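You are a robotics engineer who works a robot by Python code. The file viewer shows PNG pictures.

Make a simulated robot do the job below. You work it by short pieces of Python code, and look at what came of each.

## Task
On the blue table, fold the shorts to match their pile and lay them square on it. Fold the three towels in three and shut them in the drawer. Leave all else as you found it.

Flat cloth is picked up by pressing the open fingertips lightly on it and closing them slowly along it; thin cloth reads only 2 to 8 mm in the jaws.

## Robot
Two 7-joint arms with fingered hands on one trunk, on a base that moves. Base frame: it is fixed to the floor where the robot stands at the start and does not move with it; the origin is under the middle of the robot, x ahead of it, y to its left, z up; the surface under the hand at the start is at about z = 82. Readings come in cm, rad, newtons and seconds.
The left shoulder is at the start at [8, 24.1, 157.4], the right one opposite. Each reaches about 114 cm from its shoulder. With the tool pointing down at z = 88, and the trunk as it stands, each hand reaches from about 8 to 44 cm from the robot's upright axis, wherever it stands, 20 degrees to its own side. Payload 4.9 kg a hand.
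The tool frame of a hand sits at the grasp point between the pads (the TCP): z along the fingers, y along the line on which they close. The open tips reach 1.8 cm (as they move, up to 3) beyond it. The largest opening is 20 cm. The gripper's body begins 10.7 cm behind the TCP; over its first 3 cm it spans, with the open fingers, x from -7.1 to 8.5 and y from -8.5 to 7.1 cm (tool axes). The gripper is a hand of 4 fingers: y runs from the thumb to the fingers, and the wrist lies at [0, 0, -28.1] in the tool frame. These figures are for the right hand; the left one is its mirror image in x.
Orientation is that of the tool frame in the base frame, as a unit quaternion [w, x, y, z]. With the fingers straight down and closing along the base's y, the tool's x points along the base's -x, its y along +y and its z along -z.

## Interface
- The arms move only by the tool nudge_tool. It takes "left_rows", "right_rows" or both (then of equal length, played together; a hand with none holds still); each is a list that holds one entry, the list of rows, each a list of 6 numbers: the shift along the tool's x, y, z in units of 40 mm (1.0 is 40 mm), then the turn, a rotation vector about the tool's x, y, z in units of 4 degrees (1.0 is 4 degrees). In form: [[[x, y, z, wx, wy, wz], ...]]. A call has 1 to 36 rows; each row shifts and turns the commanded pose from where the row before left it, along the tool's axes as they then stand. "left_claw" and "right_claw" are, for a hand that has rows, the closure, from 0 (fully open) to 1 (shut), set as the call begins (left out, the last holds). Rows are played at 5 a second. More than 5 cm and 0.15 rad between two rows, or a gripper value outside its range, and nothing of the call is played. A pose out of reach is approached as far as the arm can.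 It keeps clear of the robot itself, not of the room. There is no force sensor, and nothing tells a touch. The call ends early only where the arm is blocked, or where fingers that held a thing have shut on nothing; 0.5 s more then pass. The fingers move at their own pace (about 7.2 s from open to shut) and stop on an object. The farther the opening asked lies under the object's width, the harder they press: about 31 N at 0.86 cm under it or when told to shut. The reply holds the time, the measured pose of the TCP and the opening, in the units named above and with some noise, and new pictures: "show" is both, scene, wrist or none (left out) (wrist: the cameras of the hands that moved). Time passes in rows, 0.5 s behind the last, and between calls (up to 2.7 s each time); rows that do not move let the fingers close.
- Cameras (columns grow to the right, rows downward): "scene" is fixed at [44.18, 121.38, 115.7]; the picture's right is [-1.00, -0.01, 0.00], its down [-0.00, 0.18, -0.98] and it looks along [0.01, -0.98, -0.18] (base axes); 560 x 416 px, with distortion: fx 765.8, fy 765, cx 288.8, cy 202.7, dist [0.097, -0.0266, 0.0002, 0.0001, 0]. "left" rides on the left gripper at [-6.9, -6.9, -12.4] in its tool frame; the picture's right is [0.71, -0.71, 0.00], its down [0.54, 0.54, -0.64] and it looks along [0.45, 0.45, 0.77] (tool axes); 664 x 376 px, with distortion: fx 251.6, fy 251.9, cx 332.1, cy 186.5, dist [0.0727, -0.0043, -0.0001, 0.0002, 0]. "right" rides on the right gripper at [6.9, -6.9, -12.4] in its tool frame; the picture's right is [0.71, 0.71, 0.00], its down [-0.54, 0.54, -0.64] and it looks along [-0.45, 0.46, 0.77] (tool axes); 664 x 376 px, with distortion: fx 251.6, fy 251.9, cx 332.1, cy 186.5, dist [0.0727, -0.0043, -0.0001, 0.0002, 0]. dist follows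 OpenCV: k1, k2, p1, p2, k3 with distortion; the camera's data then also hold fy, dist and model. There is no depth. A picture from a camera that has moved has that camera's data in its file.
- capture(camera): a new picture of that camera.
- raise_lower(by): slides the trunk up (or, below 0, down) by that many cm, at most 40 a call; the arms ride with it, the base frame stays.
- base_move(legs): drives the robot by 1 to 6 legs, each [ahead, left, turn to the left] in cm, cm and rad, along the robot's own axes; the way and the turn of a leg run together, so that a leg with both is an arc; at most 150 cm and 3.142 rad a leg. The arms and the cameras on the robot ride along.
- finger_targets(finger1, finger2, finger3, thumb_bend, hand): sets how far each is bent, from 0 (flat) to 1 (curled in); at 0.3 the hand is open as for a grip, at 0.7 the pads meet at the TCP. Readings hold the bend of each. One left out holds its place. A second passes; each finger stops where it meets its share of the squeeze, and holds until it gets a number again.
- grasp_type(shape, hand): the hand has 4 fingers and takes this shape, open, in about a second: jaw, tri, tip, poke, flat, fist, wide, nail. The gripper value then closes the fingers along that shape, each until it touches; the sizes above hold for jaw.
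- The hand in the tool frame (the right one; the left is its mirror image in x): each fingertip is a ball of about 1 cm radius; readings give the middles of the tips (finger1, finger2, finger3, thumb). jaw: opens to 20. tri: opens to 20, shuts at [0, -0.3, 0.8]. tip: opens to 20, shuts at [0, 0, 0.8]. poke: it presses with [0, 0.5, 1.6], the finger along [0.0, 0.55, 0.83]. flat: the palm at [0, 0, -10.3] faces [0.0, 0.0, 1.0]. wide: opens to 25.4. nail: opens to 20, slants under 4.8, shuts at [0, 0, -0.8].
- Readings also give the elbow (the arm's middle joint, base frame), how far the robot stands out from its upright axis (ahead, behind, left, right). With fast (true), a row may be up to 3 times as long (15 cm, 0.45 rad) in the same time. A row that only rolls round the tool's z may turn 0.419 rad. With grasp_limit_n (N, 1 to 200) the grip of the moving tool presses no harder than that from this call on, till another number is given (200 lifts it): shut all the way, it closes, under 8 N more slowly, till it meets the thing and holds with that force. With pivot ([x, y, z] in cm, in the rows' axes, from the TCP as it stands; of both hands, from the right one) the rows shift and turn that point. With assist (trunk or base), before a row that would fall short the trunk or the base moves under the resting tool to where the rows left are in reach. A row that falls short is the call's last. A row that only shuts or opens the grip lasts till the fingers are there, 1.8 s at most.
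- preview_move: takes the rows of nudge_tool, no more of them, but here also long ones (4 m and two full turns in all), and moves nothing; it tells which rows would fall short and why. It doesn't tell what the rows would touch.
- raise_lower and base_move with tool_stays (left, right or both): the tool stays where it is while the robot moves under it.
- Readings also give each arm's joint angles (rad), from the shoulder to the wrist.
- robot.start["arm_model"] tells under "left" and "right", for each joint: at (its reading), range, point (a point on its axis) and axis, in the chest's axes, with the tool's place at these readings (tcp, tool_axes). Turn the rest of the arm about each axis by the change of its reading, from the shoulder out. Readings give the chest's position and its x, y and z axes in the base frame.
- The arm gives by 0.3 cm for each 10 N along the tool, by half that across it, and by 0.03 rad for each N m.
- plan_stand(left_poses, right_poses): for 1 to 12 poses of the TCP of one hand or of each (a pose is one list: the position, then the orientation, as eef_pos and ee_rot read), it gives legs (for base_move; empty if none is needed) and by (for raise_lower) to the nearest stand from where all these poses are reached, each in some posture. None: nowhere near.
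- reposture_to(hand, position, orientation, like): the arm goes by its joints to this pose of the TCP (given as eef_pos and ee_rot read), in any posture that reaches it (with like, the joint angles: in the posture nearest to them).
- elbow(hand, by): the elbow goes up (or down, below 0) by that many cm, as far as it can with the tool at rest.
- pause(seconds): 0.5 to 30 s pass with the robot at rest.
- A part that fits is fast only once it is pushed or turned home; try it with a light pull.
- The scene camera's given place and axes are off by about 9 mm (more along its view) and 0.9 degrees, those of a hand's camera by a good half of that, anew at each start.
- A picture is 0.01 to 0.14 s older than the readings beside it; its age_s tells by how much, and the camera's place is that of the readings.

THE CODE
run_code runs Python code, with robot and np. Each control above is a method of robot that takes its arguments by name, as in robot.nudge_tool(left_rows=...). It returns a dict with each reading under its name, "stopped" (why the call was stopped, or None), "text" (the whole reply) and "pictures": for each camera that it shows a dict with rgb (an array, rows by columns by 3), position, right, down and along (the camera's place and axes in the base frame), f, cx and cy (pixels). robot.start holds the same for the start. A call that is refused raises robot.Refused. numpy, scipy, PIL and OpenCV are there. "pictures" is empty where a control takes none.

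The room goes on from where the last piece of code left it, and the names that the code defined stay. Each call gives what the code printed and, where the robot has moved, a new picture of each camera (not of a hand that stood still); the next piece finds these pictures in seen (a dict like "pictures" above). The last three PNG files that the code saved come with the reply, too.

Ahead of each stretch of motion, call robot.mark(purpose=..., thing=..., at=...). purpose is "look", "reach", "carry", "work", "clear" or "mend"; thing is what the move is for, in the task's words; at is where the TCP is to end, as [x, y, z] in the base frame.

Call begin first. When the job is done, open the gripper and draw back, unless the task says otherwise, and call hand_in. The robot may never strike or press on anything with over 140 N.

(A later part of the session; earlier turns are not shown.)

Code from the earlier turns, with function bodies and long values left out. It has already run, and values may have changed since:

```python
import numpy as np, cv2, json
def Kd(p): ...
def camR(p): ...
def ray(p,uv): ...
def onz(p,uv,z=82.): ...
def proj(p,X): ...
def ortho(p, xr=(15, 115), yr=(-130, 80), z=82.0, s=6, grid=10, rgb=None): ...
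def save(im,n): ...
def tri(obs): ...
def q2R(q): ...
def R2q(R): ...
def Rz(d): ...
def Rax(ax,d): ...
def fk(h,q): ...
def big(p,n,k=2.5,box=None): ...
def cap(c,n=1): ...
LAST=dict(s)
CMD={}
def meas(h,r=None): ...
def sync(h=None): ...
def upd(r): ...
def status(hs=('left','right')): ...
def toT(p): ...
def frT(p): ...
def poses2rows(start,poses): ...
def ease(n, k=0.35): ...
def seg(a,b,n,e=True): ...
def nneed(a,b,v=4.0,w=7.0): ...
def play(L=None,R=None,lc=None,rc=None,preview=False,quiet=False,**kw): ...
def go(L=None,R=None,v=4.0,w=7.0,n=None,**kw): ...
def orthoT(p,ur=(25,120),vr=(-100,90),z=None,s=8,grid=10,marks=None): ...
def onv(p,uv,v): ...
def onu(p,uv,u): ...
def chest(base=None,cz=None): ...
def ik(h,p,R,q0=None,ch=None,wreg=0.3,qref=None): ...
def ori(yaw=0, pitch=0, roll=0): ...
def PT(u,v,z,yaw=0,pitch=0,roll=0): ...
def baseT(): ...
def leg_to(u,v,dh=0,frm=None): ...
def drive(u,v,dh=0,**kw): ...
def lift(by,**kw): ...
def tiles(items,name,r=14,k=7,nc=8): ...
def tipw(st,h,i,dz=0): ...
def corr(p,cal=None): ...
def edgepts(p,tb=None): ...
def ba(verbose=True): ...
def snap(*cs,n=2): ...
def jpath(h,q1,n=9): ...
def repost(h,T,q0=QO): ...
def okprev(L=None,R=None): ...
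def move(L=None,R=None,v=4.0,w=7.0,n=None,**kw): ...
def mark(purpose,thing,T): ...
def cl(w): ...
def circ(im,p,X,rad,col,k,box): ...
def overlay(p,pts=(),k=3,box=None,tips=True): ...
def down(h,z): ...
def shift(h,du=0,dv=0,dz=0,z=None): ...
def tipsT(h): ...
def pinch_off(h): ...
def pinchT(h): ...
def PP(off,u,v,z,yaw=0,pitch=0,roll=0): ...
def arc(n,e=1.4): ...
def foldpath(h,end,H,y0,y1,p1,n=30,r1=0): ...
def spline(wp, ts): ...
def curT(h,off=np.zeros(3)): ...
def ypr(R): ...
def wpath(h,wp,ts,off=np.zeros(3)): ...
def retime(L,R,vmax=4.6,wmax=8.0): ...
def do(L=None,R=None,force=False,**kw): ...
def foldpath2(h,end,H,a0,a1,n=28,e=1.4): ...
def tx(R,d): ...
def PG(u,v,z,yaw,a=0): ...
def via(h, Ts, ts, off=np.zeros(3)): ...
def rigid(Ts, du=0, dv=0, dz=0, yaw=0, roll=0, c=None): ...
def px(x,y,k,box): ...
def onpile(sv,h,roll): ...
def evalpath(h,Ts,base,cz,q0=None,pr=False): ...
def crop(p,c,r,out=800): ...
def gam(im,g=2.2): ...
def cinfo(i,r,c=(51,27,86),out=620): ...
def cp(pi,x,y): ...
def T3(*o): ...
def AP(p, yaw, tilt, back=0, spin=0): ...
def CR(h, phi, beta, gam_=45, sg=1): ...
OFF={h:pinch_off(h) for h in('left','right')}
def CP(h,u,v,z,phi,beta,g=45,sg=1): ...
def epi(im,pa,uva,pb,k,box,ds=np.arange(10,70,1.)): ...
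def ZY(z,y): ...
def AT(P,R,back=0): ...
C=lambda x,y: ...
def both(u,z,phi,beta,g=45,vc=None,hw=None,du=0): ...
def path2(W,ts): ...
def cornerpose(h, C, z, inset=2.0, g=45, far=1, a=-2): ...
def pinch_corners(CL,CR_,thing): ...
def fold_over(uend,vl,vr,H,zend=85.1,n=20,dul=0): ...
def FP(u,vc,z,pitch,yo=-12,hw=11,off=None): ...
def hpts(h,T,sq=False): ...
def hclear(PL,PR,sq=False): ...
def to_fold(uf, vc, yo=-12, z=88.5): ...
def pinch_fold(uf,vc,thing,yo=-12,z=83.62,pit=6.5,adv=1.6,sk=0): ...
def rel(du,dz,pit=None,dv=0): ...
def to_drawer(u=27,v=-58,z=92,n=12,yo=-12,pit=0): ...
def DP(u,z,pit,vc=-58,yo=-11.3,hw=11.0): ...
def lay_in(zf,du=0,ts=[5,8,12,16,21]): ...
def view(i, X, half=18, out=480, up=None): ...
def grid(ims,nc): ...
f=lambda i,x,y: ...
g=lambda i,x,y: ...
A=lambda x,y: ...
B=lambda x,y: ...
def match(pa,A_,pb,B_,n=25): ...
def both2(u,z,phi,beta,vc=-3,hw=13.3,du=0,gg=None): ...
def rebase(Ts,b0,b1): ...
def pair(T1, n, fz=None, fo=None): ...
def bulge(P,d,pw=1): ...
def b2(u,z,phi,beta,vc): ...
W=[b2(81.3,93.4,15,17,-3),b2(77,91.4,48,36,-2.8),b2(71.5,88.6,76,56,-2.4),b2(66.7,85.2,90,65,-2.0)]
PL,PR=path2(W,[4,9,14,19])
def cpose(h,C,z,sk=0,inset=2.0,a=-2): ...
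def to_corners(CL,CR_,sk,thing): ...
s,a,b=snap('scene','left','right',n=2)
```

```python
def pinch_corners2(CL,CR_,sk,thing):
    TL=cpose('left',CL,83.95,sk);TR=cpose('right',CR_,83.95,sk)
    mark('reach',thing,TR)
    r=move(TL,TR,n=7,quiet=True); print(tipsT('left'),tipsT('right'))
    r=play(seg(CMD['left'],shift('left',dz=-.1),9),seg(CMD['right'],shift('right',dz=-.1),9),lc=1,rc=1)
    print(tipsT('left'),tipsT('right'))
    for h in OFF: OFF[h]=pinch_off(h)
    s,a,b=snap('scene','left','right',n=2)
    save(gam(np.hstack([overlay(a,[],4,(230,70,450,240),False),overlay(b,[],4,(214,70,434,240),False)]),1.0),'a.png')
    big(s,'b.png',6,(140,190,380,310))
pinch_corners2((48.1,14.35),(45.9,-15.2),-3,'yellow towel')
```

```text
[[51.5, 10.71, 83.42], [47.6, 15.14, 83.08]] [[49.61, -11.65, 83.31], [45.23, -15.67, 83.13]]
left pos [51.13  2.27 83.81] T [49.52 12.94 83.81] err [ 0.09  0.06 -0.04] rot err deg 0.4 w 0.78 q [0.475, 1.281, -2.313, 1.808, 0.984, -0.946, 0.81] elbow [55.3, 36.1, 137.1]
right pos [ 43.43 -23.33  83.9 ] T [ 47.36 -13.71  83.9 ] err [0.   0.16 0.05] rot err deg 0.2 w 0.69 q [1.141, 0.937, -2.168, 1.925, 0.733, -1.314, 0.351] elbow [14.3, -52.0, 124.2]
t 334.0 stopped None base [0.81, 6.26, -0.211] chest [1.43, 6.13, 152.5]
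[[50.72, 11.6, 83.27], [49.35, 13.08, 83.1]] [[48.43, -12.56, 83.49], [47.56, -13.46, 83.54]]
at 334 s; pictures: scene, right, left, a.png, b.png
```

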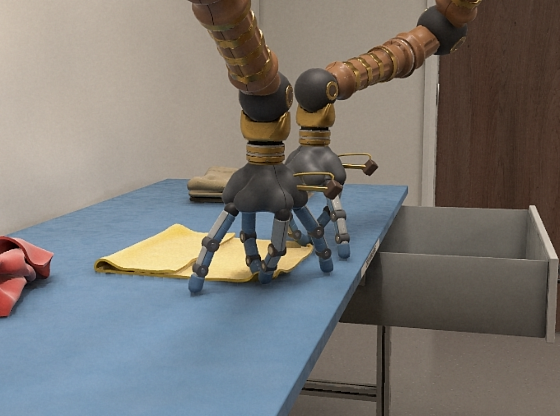

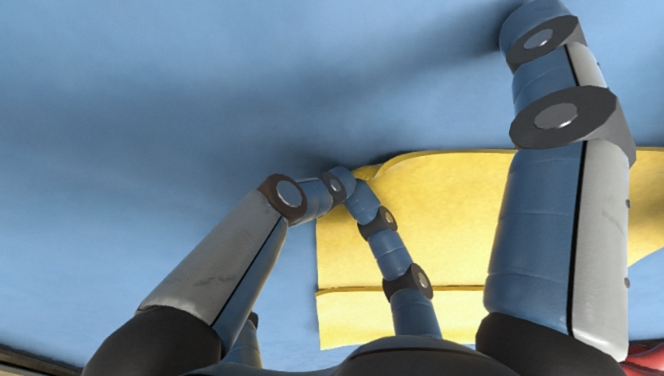

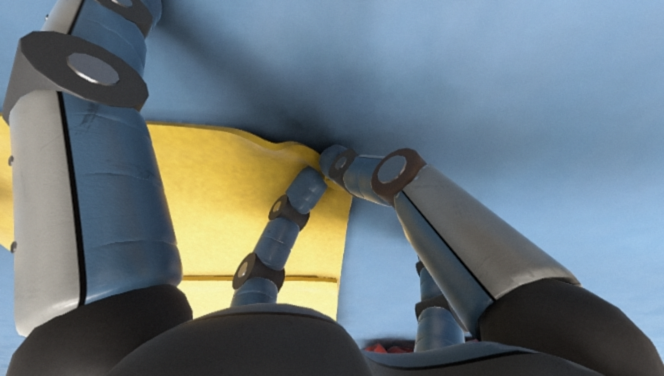

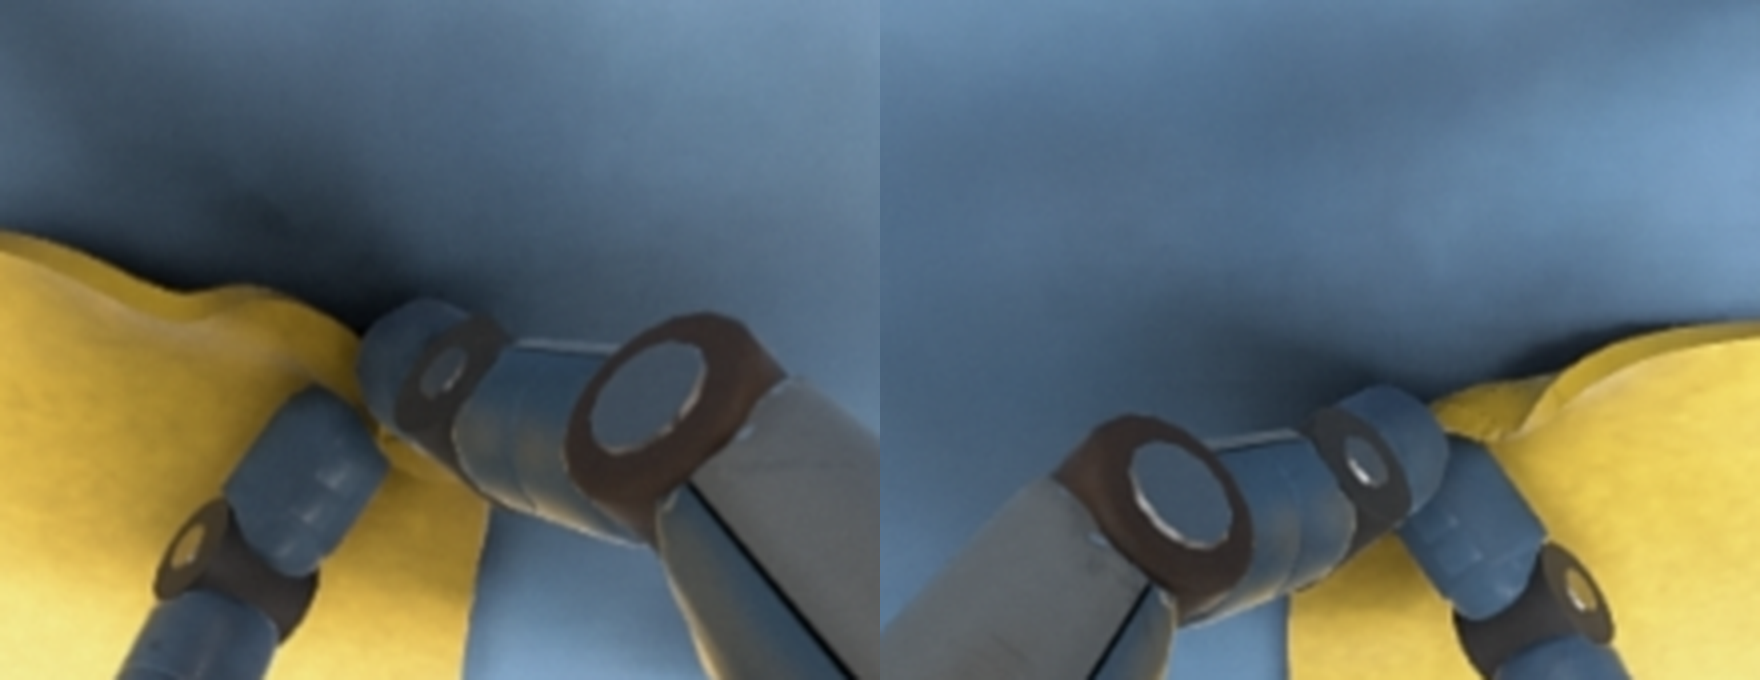

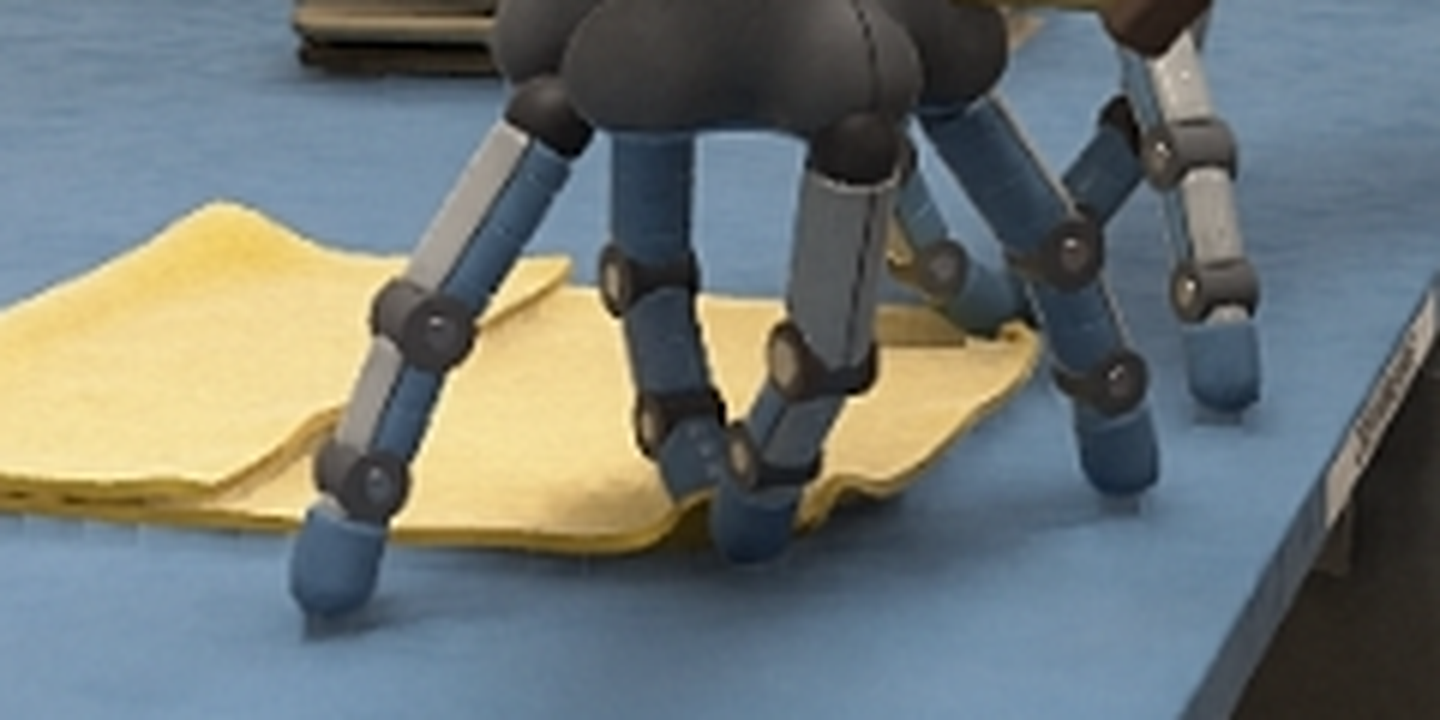

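```python
PL,PR=fold_over(75.0,10.2,-15.2,10,zend=85.7,n=22,dul=0.4)
print(hclear(PL,PR,True).min(),evalpath('left',PL[::2],None,None),evalpath('right',PR[::2],None,None))
mark('work','yellow towel',PR[-1])
r=do(PL,PR)
s,a,b=snap('scene','left','right',n=2)
big(s,'a.png',7,(70,190,290,300))
save(np.hstack([orthoT(a,(55,88),(-25,25),83.5,16,5),orthoT(b,(55,88),(-25,25),83.5,16,5)]),'b.png')
```

```text
2.4 (np.float64(0.47), np.float64(0.0)) (np.float64(0.45), np.float64(0.0))
STOPPED stopped in row 6 (right hand): the held thing left the tool; the commanded pose is now the measured one
left pos [54.35  1.39 88.71] T [52.85 12.75 88.71] err [-21.03   7.51   2.18] rot err deg 87.5 w 0.76 q [0.586, 1.337, -2.239, 1.84, 1.122, -0.852, 0.744] elbow [55.0, 40.7, 139.6]
right pos [ 46.91 -24.42  88.73] T [ 50.99 -14.04  88.73] err [-22.34   5.47   2.38] rot err deg 87.6 w 0.0 q [1.173, 0.983, -2.042, 1.922, 0.951, -1.271, 0.211] elbow [13.8, -53.8, 126.1]
t 335.4 stopped stopped in row 6 (right hand): the held thing left the tool; the commanded pose is now the measured one base [0.81, 6.26, -0.211] chest [1.49, 6.18, 152.47]
at 336 s; pictures: scene, right, left, a.png, b.png
```

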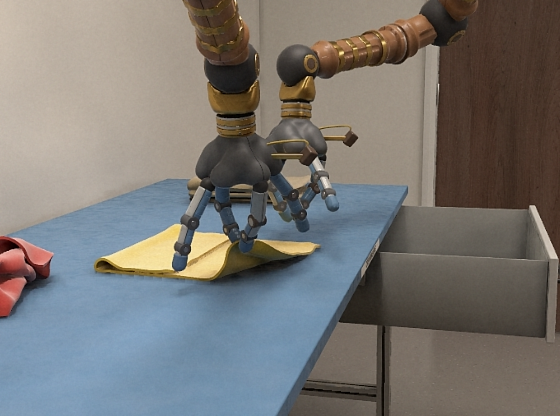

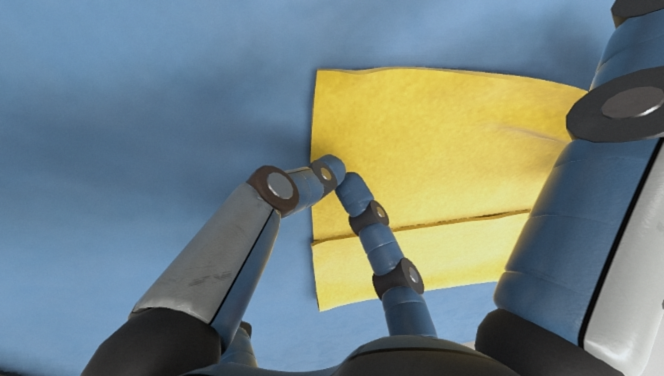

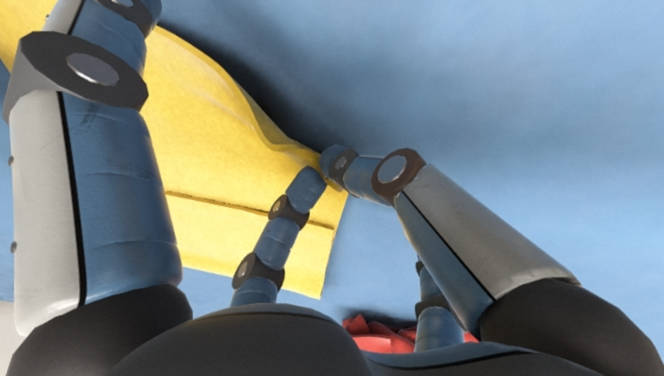

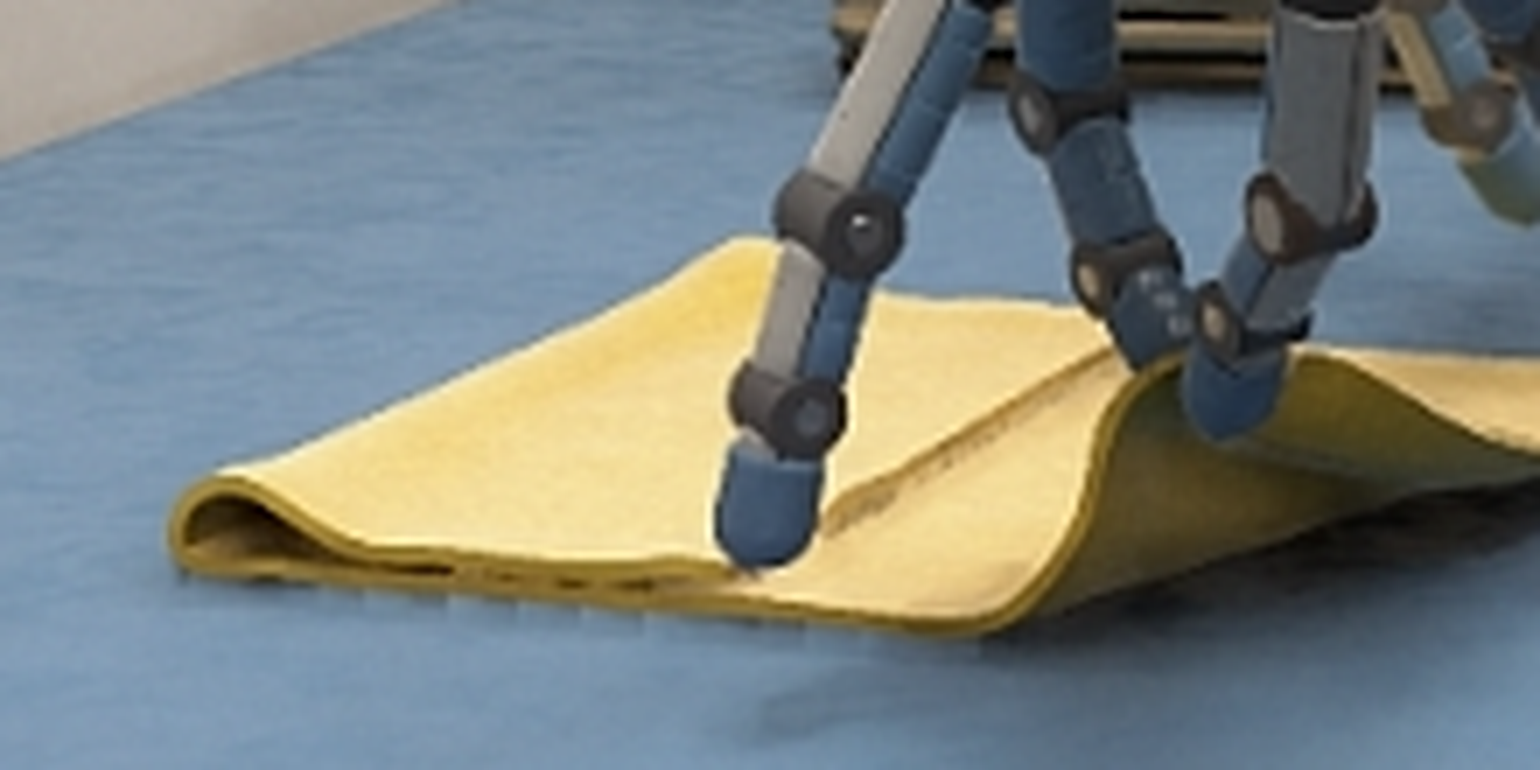

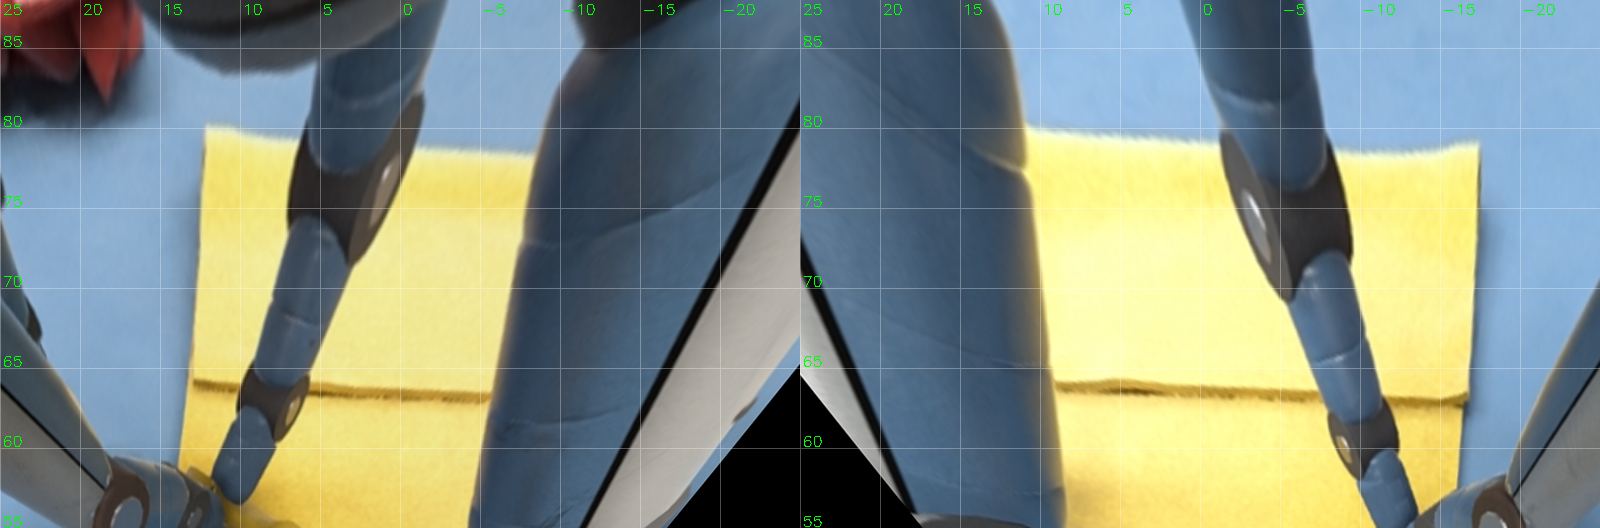

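```python
print(tipsT('left'),tipsT('right'))
big(s,'a.png',9,(220,200,340,290))
save(orthoT(b,(40,60),(-22,0),82.5,36,2),'b.png')
big(b,'c.png',6,(270,40,430,150))
```

```text
[[54.14, 11.42, 88.34], [52.64, 12.77, 88.0]] [[51.93, -13.16, 87.97], [50.59, -14.34, 87.94]]
at 336 s; pictures: a.png, b.png, c.png
```

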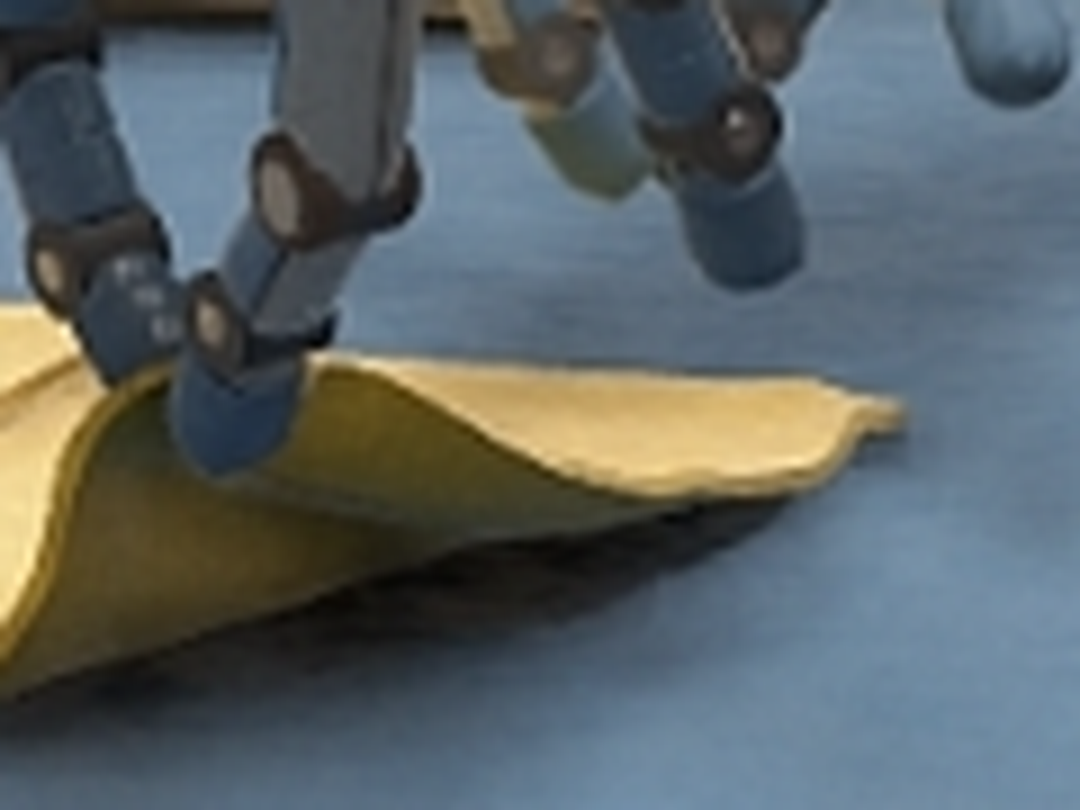

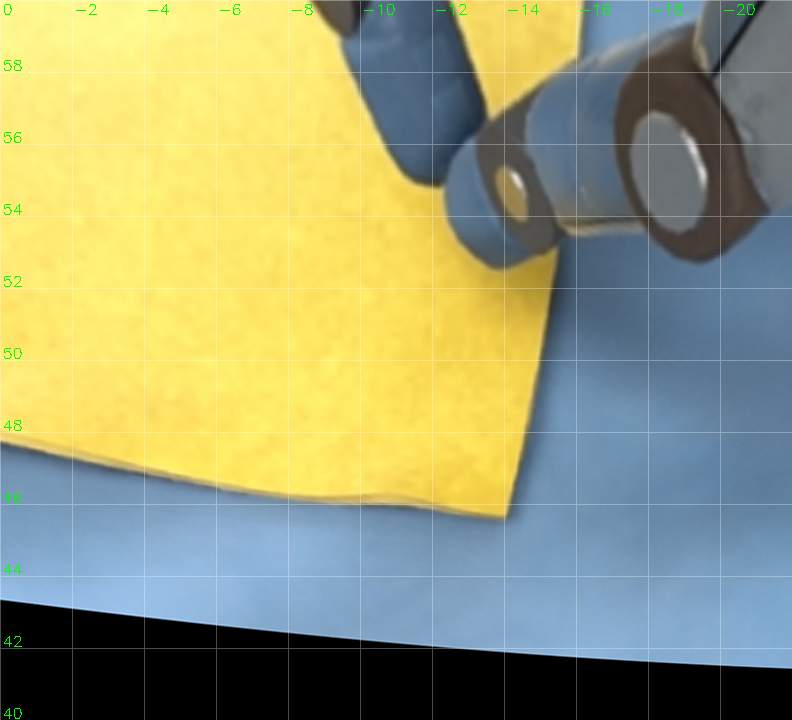

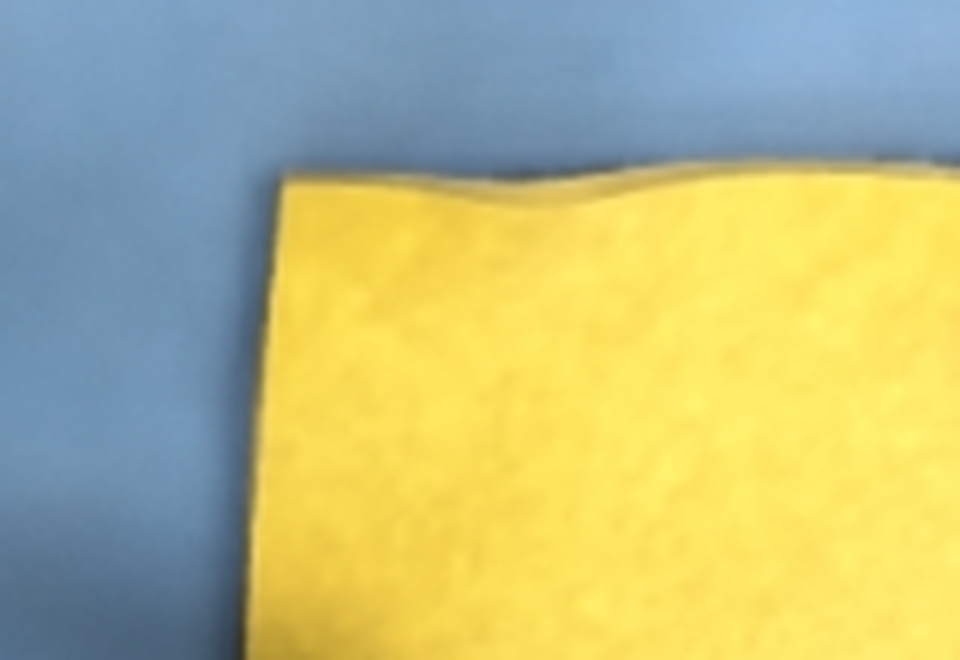

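```python
C=(45.65,-14.1)
T=cpose('right',C,83.87,-4,inset=2.1,a=-2.5)
P=via('right',[cpose('right',C,87,-4,inset=2.3,a=-2.5),T],[8,13])
print(hclear([CMD['left']]*len(P),P).min())
mark('mend','yellow towel',T)
r=do(None,P,rc=cl(4.6),quiet=True); print(tipsT('right'))
d=T[1][:,1].copy(); d[2]=0
P=seg(T,(T[0]+d*1.9+[0,0,-.05],T[1]),7,False)
r=play(None,P+[P[-1]]*3,rc=1); print(tipsT('right'))
OFF['right']=pinch_off('right');OFF['left']=pinch_off('left')
s,b=snap('scene','right',n=2)
big(s,'a.png',9,(220,190,350,290));big(b,'b.png',6,(250,110,430,250))
```

```text
3.3
[[49.67, -10.5, 83.42], [44.81, -14.83, 83.17]]
right pos [ 45.22 -21.38  84.09] T [ 48.7  -11.43  84.09] err [0.04 0.04 0.27] rot err deg 0.5 w 0.0 q [1.093, 0.911, -2.128, 1.902, 0.73, -1.326, 0.372] elbow [15.8, -50.8, 123.3]
t 341.1 stopped None base [0.81, 6.27, -0.211] chest [1.46, 6.22, 152.48]
[[49.47, -10.72, 83.34], [48.02, -12.07, 83.11]]
at 341 s; pictures: scene, right, a.png, b.png
```

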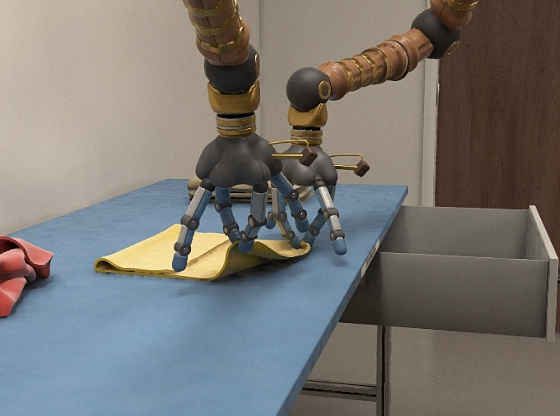

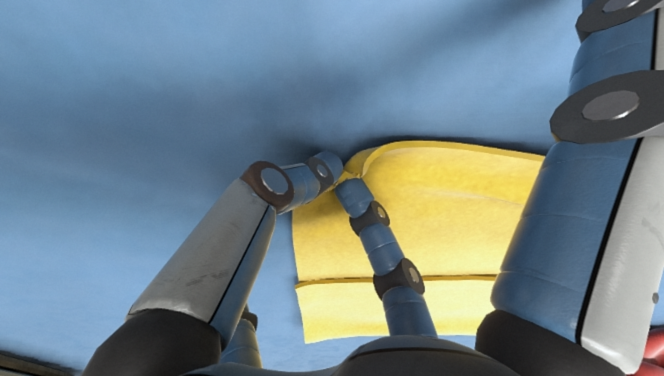

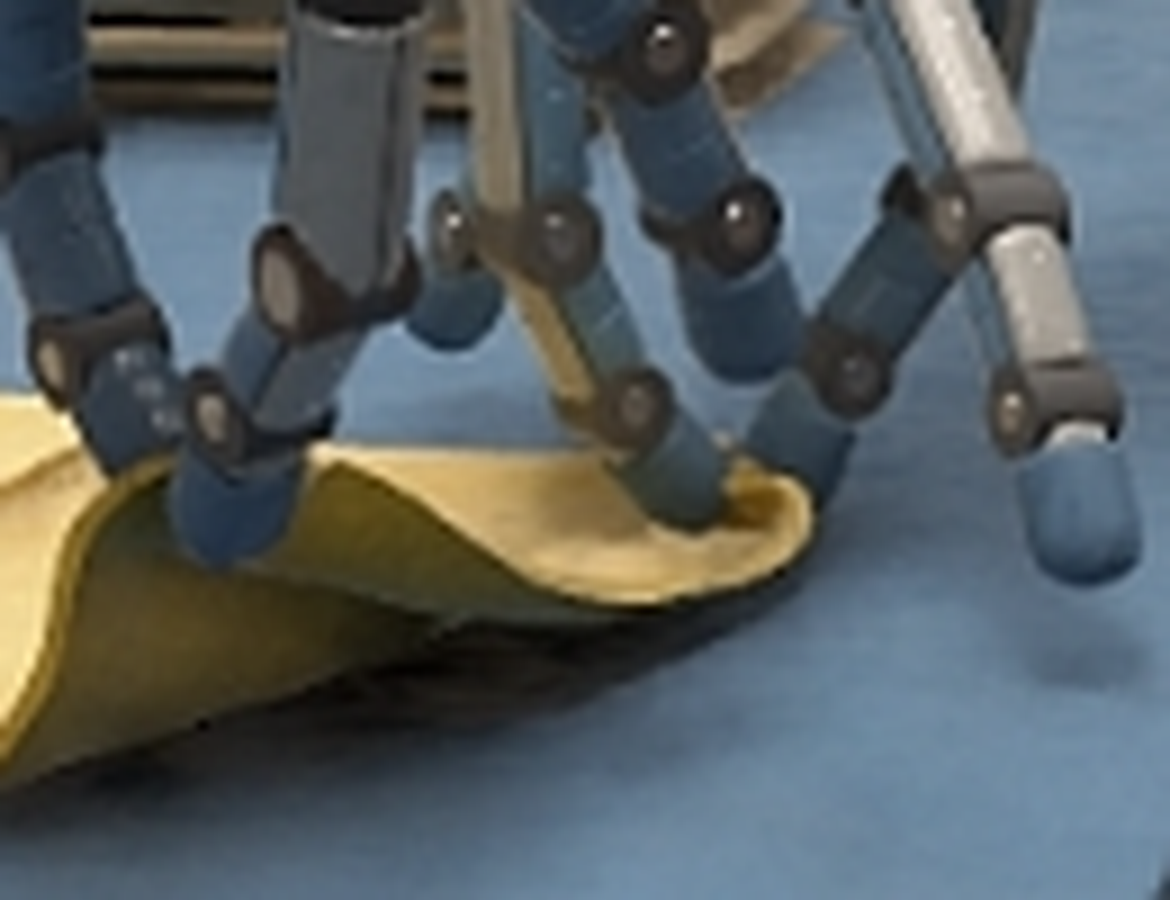

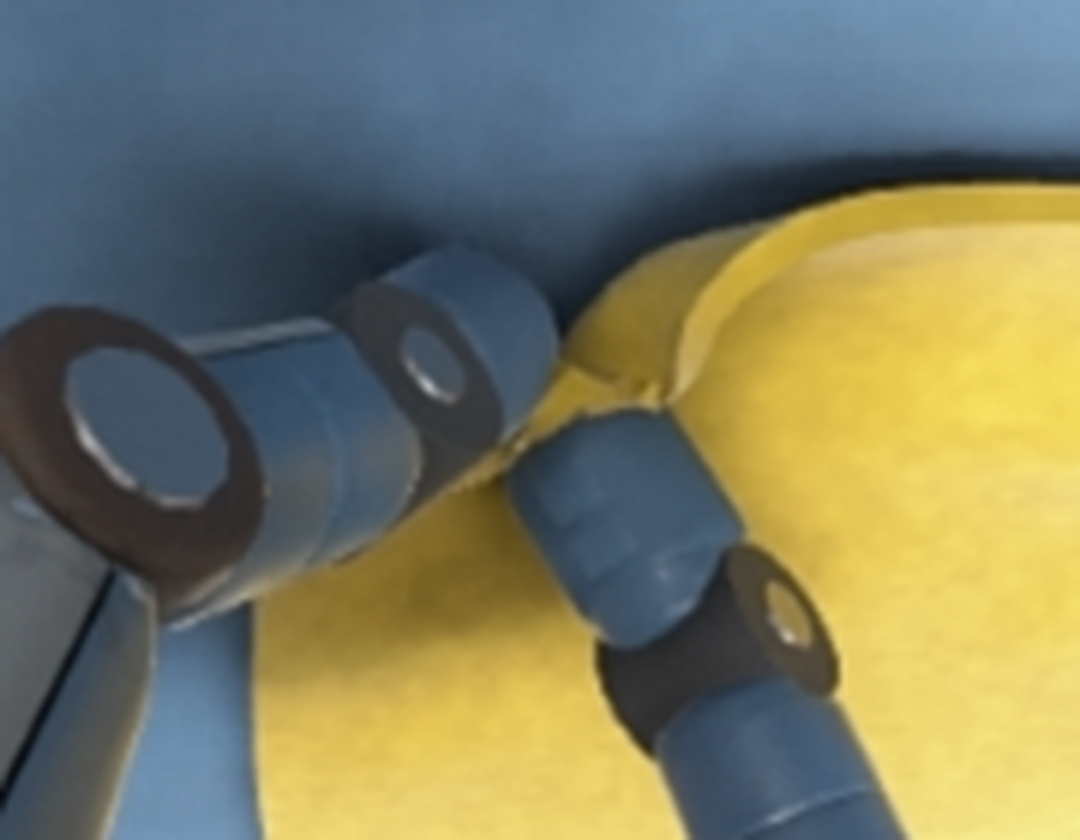

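```python
print(LAST['right_fingertips'],LAST['left_fingertips'])
pl=curT('left',OFF['left']); RLm=CMD['left'][1]
s0=0.14
R=tx(ori(45*np.cos(np.pi*s0),0,25*np.sin(np.pi*s0)),-2+17*s0)
T=(frT([52,-12.3,88.1])-R@OFF['right'],R)
P=via('right',[shift('right',dz=.3),T],[3,9],OFF['right'])
mark('work','yellow towel',T)
r=do(None,P); print(tipsT('right'),LAST['right_fingertips'],pl,ypr(RLm))
s,b=snap('scene','right',n=2)
big(s,'a.png',7,(150,190,350,290));big(b,'b.png',6,(250,110,430,250))
```

```text
[[13.72, -0.01, -0.65], [0.02, 1.01, 0.8], [-13.43, 0.04, -0.29], [-0.04, -0.98, 0.93]] [[-11.63, -0.03, 0.6], [-0.09, 1.79, 0.6], [11.62, 0.07, 0.57], [-0.03, -0.25, 0.7]]
right pos [ 48.21 -23.16  88.9 ] T [ 51.99 -12.54  88.9 ] err [-0.01 -0.08 -0.05] rot err deg 0.3 w 0.0 q [1.134, 0.969, -2.012, 1.901, 0.963, -1.279, 0.227] elbow [15.1, -53.0, 125.7]
t 343.4 stopped None base [0.81, 6.26, -0.211] chest [1.51, 6.13, 152.4]
[[52.74, -11.74, 88.23], [51.27, -13.03, 87.87]] [[11.64, -0.05, 0.59], [0.02, 1.01, 0.8], [-11.54, -0.04, 0.53], [-0.04, -0.98, 0.93]] [53.39390318 12.09751439 88.16574479] [-41.04068538   0.12194842  -9.91971635]
at 344 s; pictures: scene, right, a.png, b.png
```

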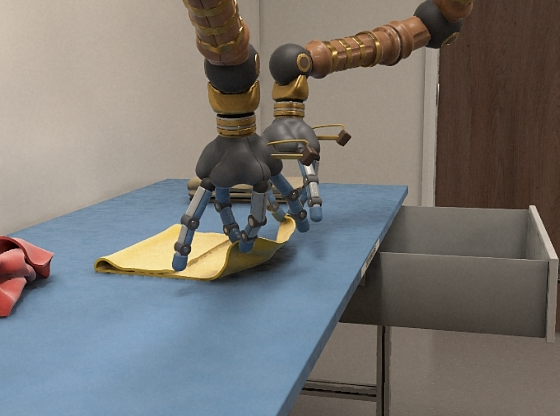

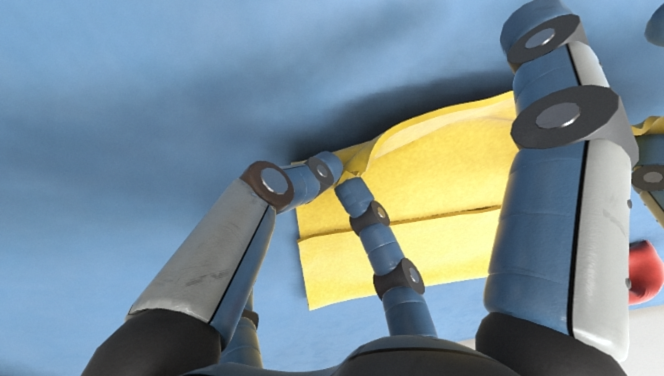

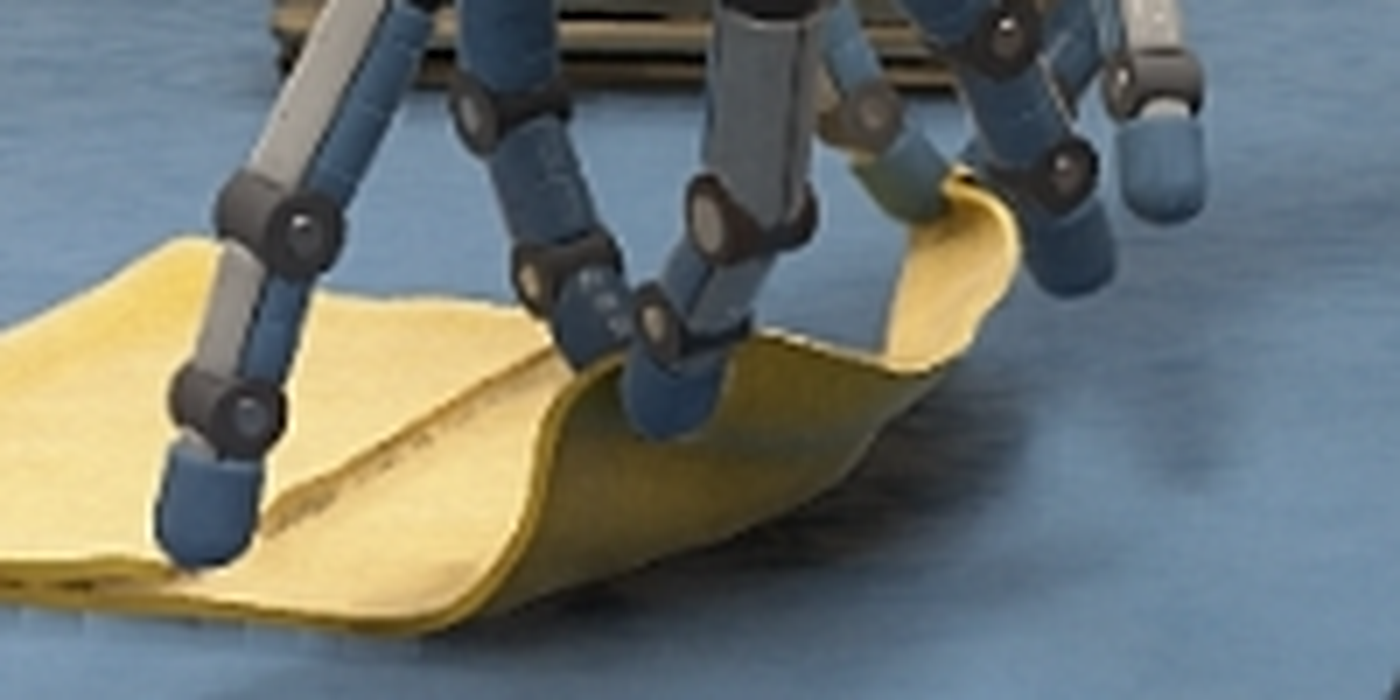

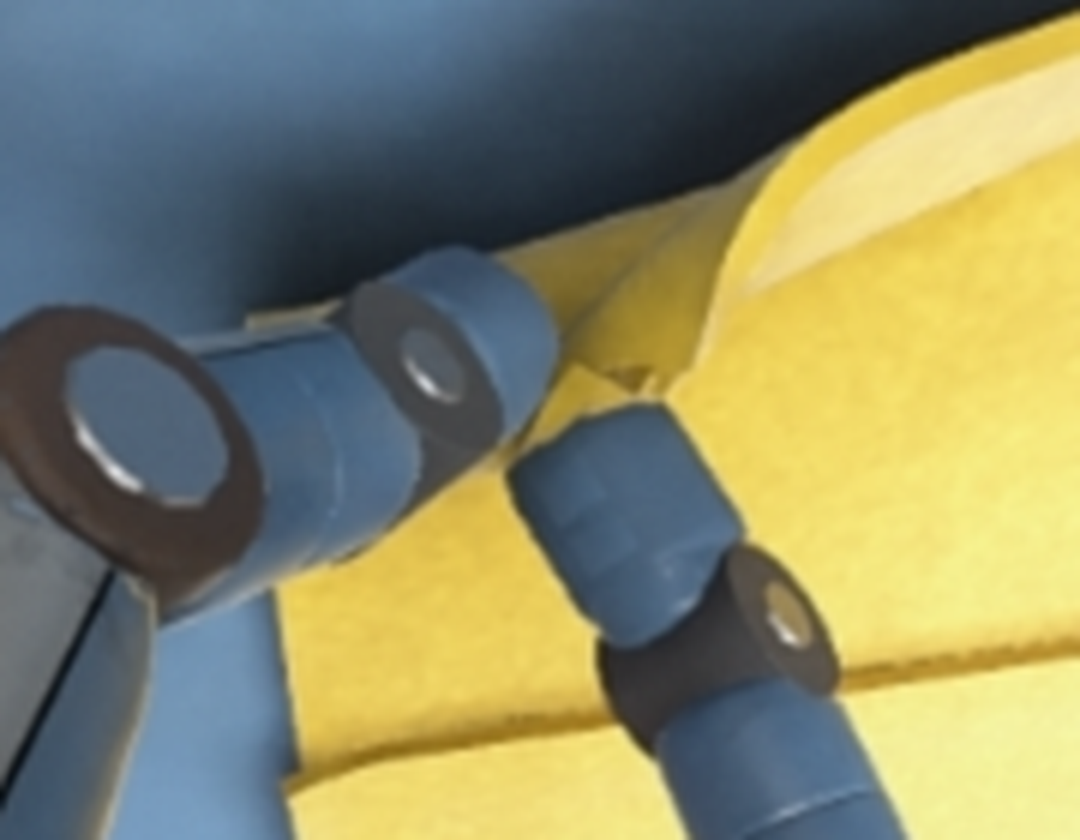

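```python
def fold_rest(eL,eR,zmax=93.5,zend=85.7,s0=.14,n=19):
    out=[]; ss=np.array([.32,.55,.8,1.]); hz=[zmax-1.2,zmax,zmax-2.6,zend]
    for h,e,sg in(('left',eL,-1),('right',eR,1)):
        p0=curT(h,OFF[h]); Ts=[]
        for s_,z_ in zip(ss,hz):
            t=(s_-s0)/(1-s0); R=tx(ori(sg*45*np.cos(np.pi*s_)-3,0,sg*25*np.sin(np.pi*s_)),-2+17*s_)
            Ts.append((frT([p0[0]+(e[0]-p0[0])*t,p0[1]+(e[1]-p0[1])*t,z_])-R@OFF[h],R))
        out.append(via(h,Ts,[5,10,15,21],OFF[h]))
    return out
PL,PR=fold_rest((75.2,10.1),(74.1,-14.5))
print(hclear(PL,PR,True).min(),evalpath('left',PL[::2],None,None),evalpath('right',PR[::2],None,None))
mark('work','yellow towel',PR[-1])
r=do(PL,PR)
s,a,b=snap('scene','left','right',n=2)
big(s,'a.png',7,(70,190,290,300))
save(np.hstack([orthoT(a,(55,88),(-25,25),83.5,16,5),orthoT(b,(55,88),(-25,25),83.5,16,5)]),'b.png')
```

```text
1.3 (np.float64(0.53), np.float64(0.0)) (np.float64(0.63), np.float64(0.0))
left pos [75.06 -6.25 86.48] T [74.7   9.62 86.48] err [-0.06 -0.13 -0.05] rot err deg 0.2 w 0.76 q [0.166, 1.194, -1.941, 0.754, 1.848, -1.108, 1.258] elbow [54.6, 22.4, 134.7]
right pos [ 69.5  -29.94  86.57] T [ 74.23 -14.71  86.57] err [-0.03 -0.05  0.03] rot err deg 0.3 w 0.0 q [0.538, 0.984, -1.503, 0.929, 1.299, -1.356, 1.216] elbow [33.7, -41.4, 128.0]
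t 348.3 stopped None base [0.81, 6.26, -0.211] chest [1.71, 6.09, 152.48]
at 348 s; pictures: scene, right, left, a.png, b.png
```

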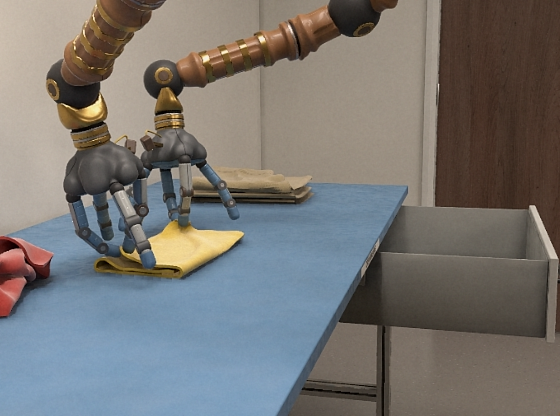

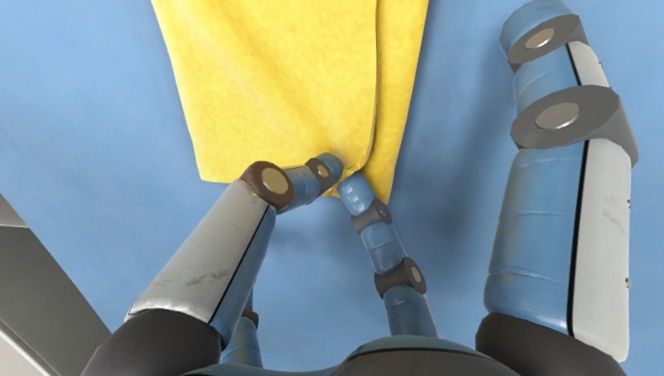

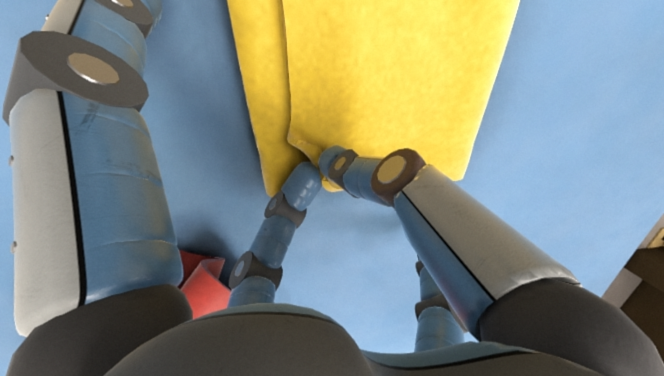

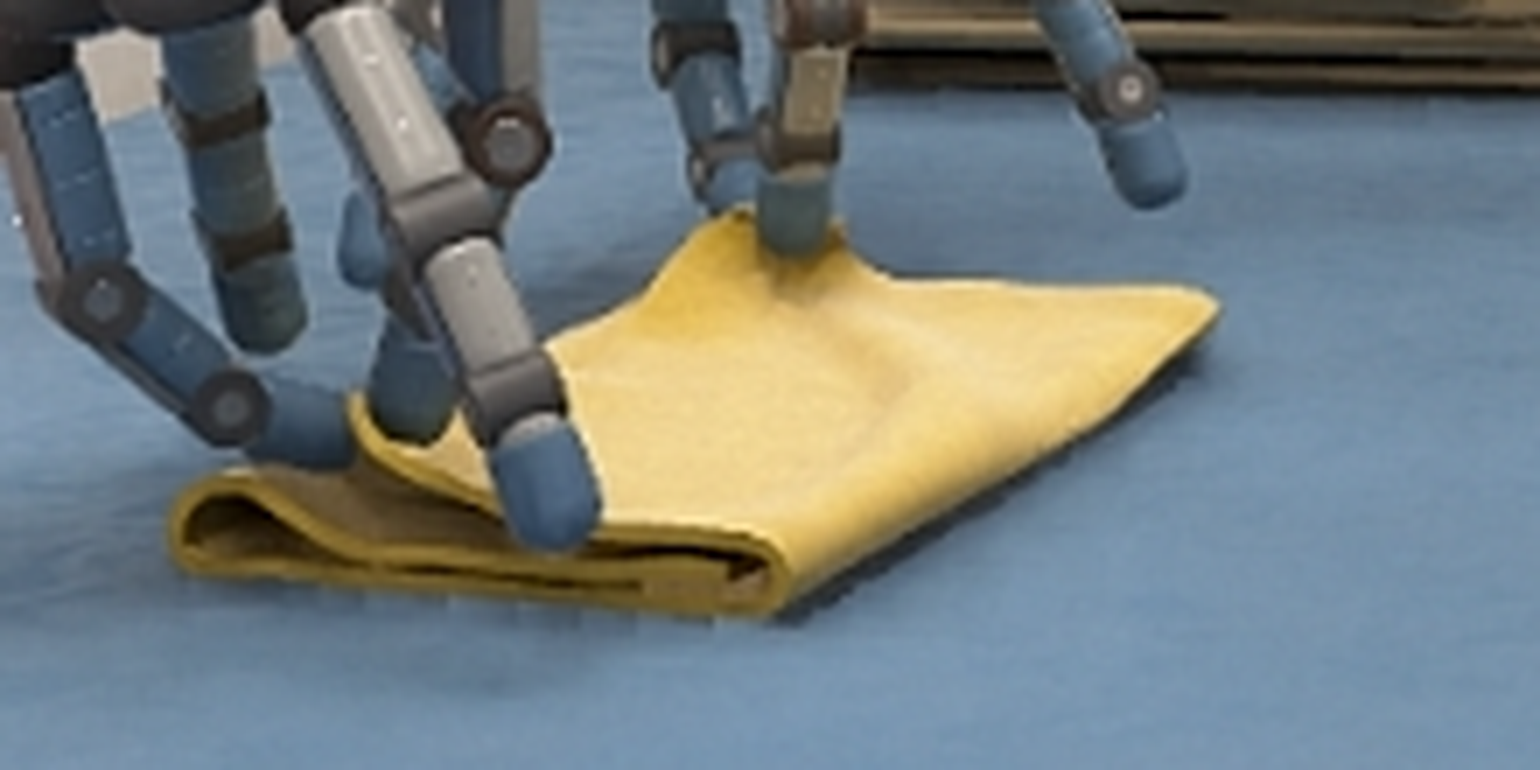

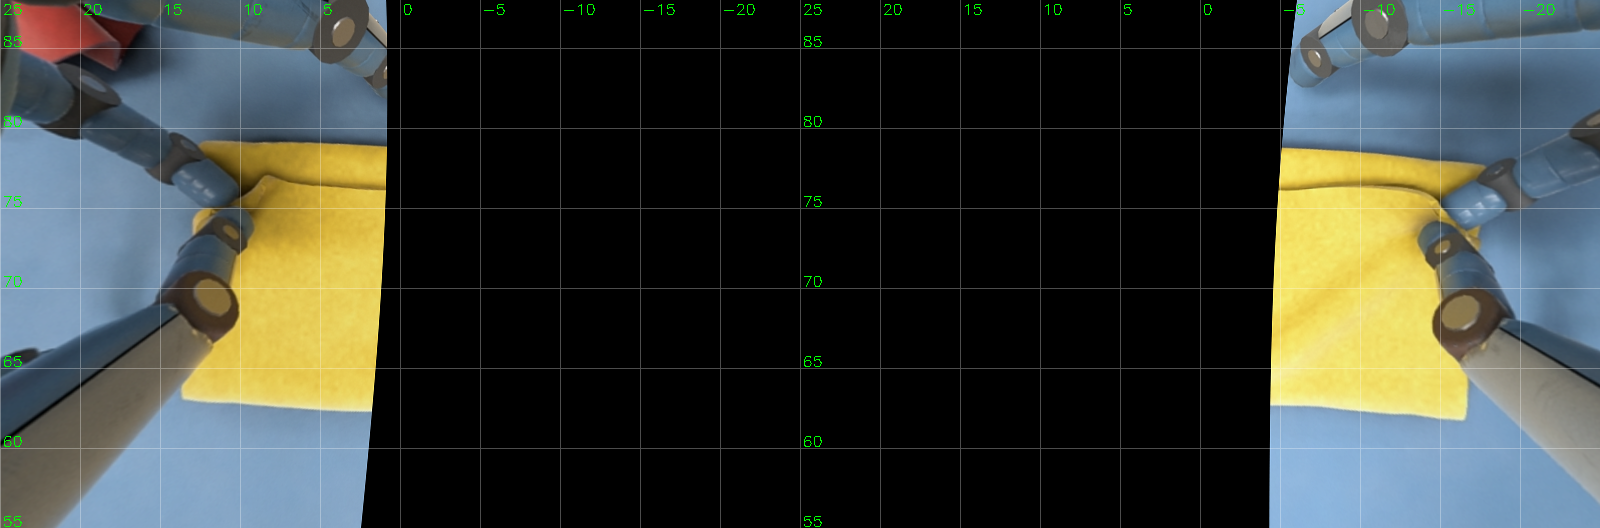

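```python
r=move(shift('left',du=1.3,dv=.1),shift('right',du=.6,dv=-.1),n=3,quiet=True)
PL,PR=to_fold(63.2,-1.5,yo=-14)
print(hclear(PL,PR))
mark('clear','yellow towel',PR[-1])
r=do(PL,PR,lc=cl(4.6),rc=cl(4.6))
s,a,b=snap('scene','left','right',n=2)
save(gam(np.hstack([orthoT(a,(53,88),(-25,25),83.2,16,5),orthoT(b,(53,88),(-25,25),83.2,16,5)]),1.0),'a.png')
big(s,'c.png',7,(70,190,290,300))
```

```text
[1.9 1.9 1.9 1.9 1.9 2.  2.4 3.3 4.  3.1 2.6 2.7 3.4 4.3 5.5 6.6 6.2 5.6 4.9 4.3 3.5 2.7]
left pos [65.65 -4.38 89.28] T [65.11  9.48 89.28] err [-0.02 -0.02 -0.02] rot err deg 0.2 w 4.62 q [0.298, 1.421, -2.227, 1.525, 1.304, -0.894, 1.161] elbow [57.8, 28.6, 143.2]
right pos [ 61.   -25.89  89.29] T [ 65.07 -12.53  89.29] err [-0.06 -0.02 -0.01] rot err deg 0.2 w 4.71 q [0.82, 1.035, -1.861, 1.632, 0.929, -1.306, 1.211] elbow [26.3, -49.4, 128.6]
t 355.7 stopped None base [0.81, 6.26, -0.211] chest [1.6, 6.09, 152.41]
at 356 s; pictures: scene, right, left, a.png, c.png
```

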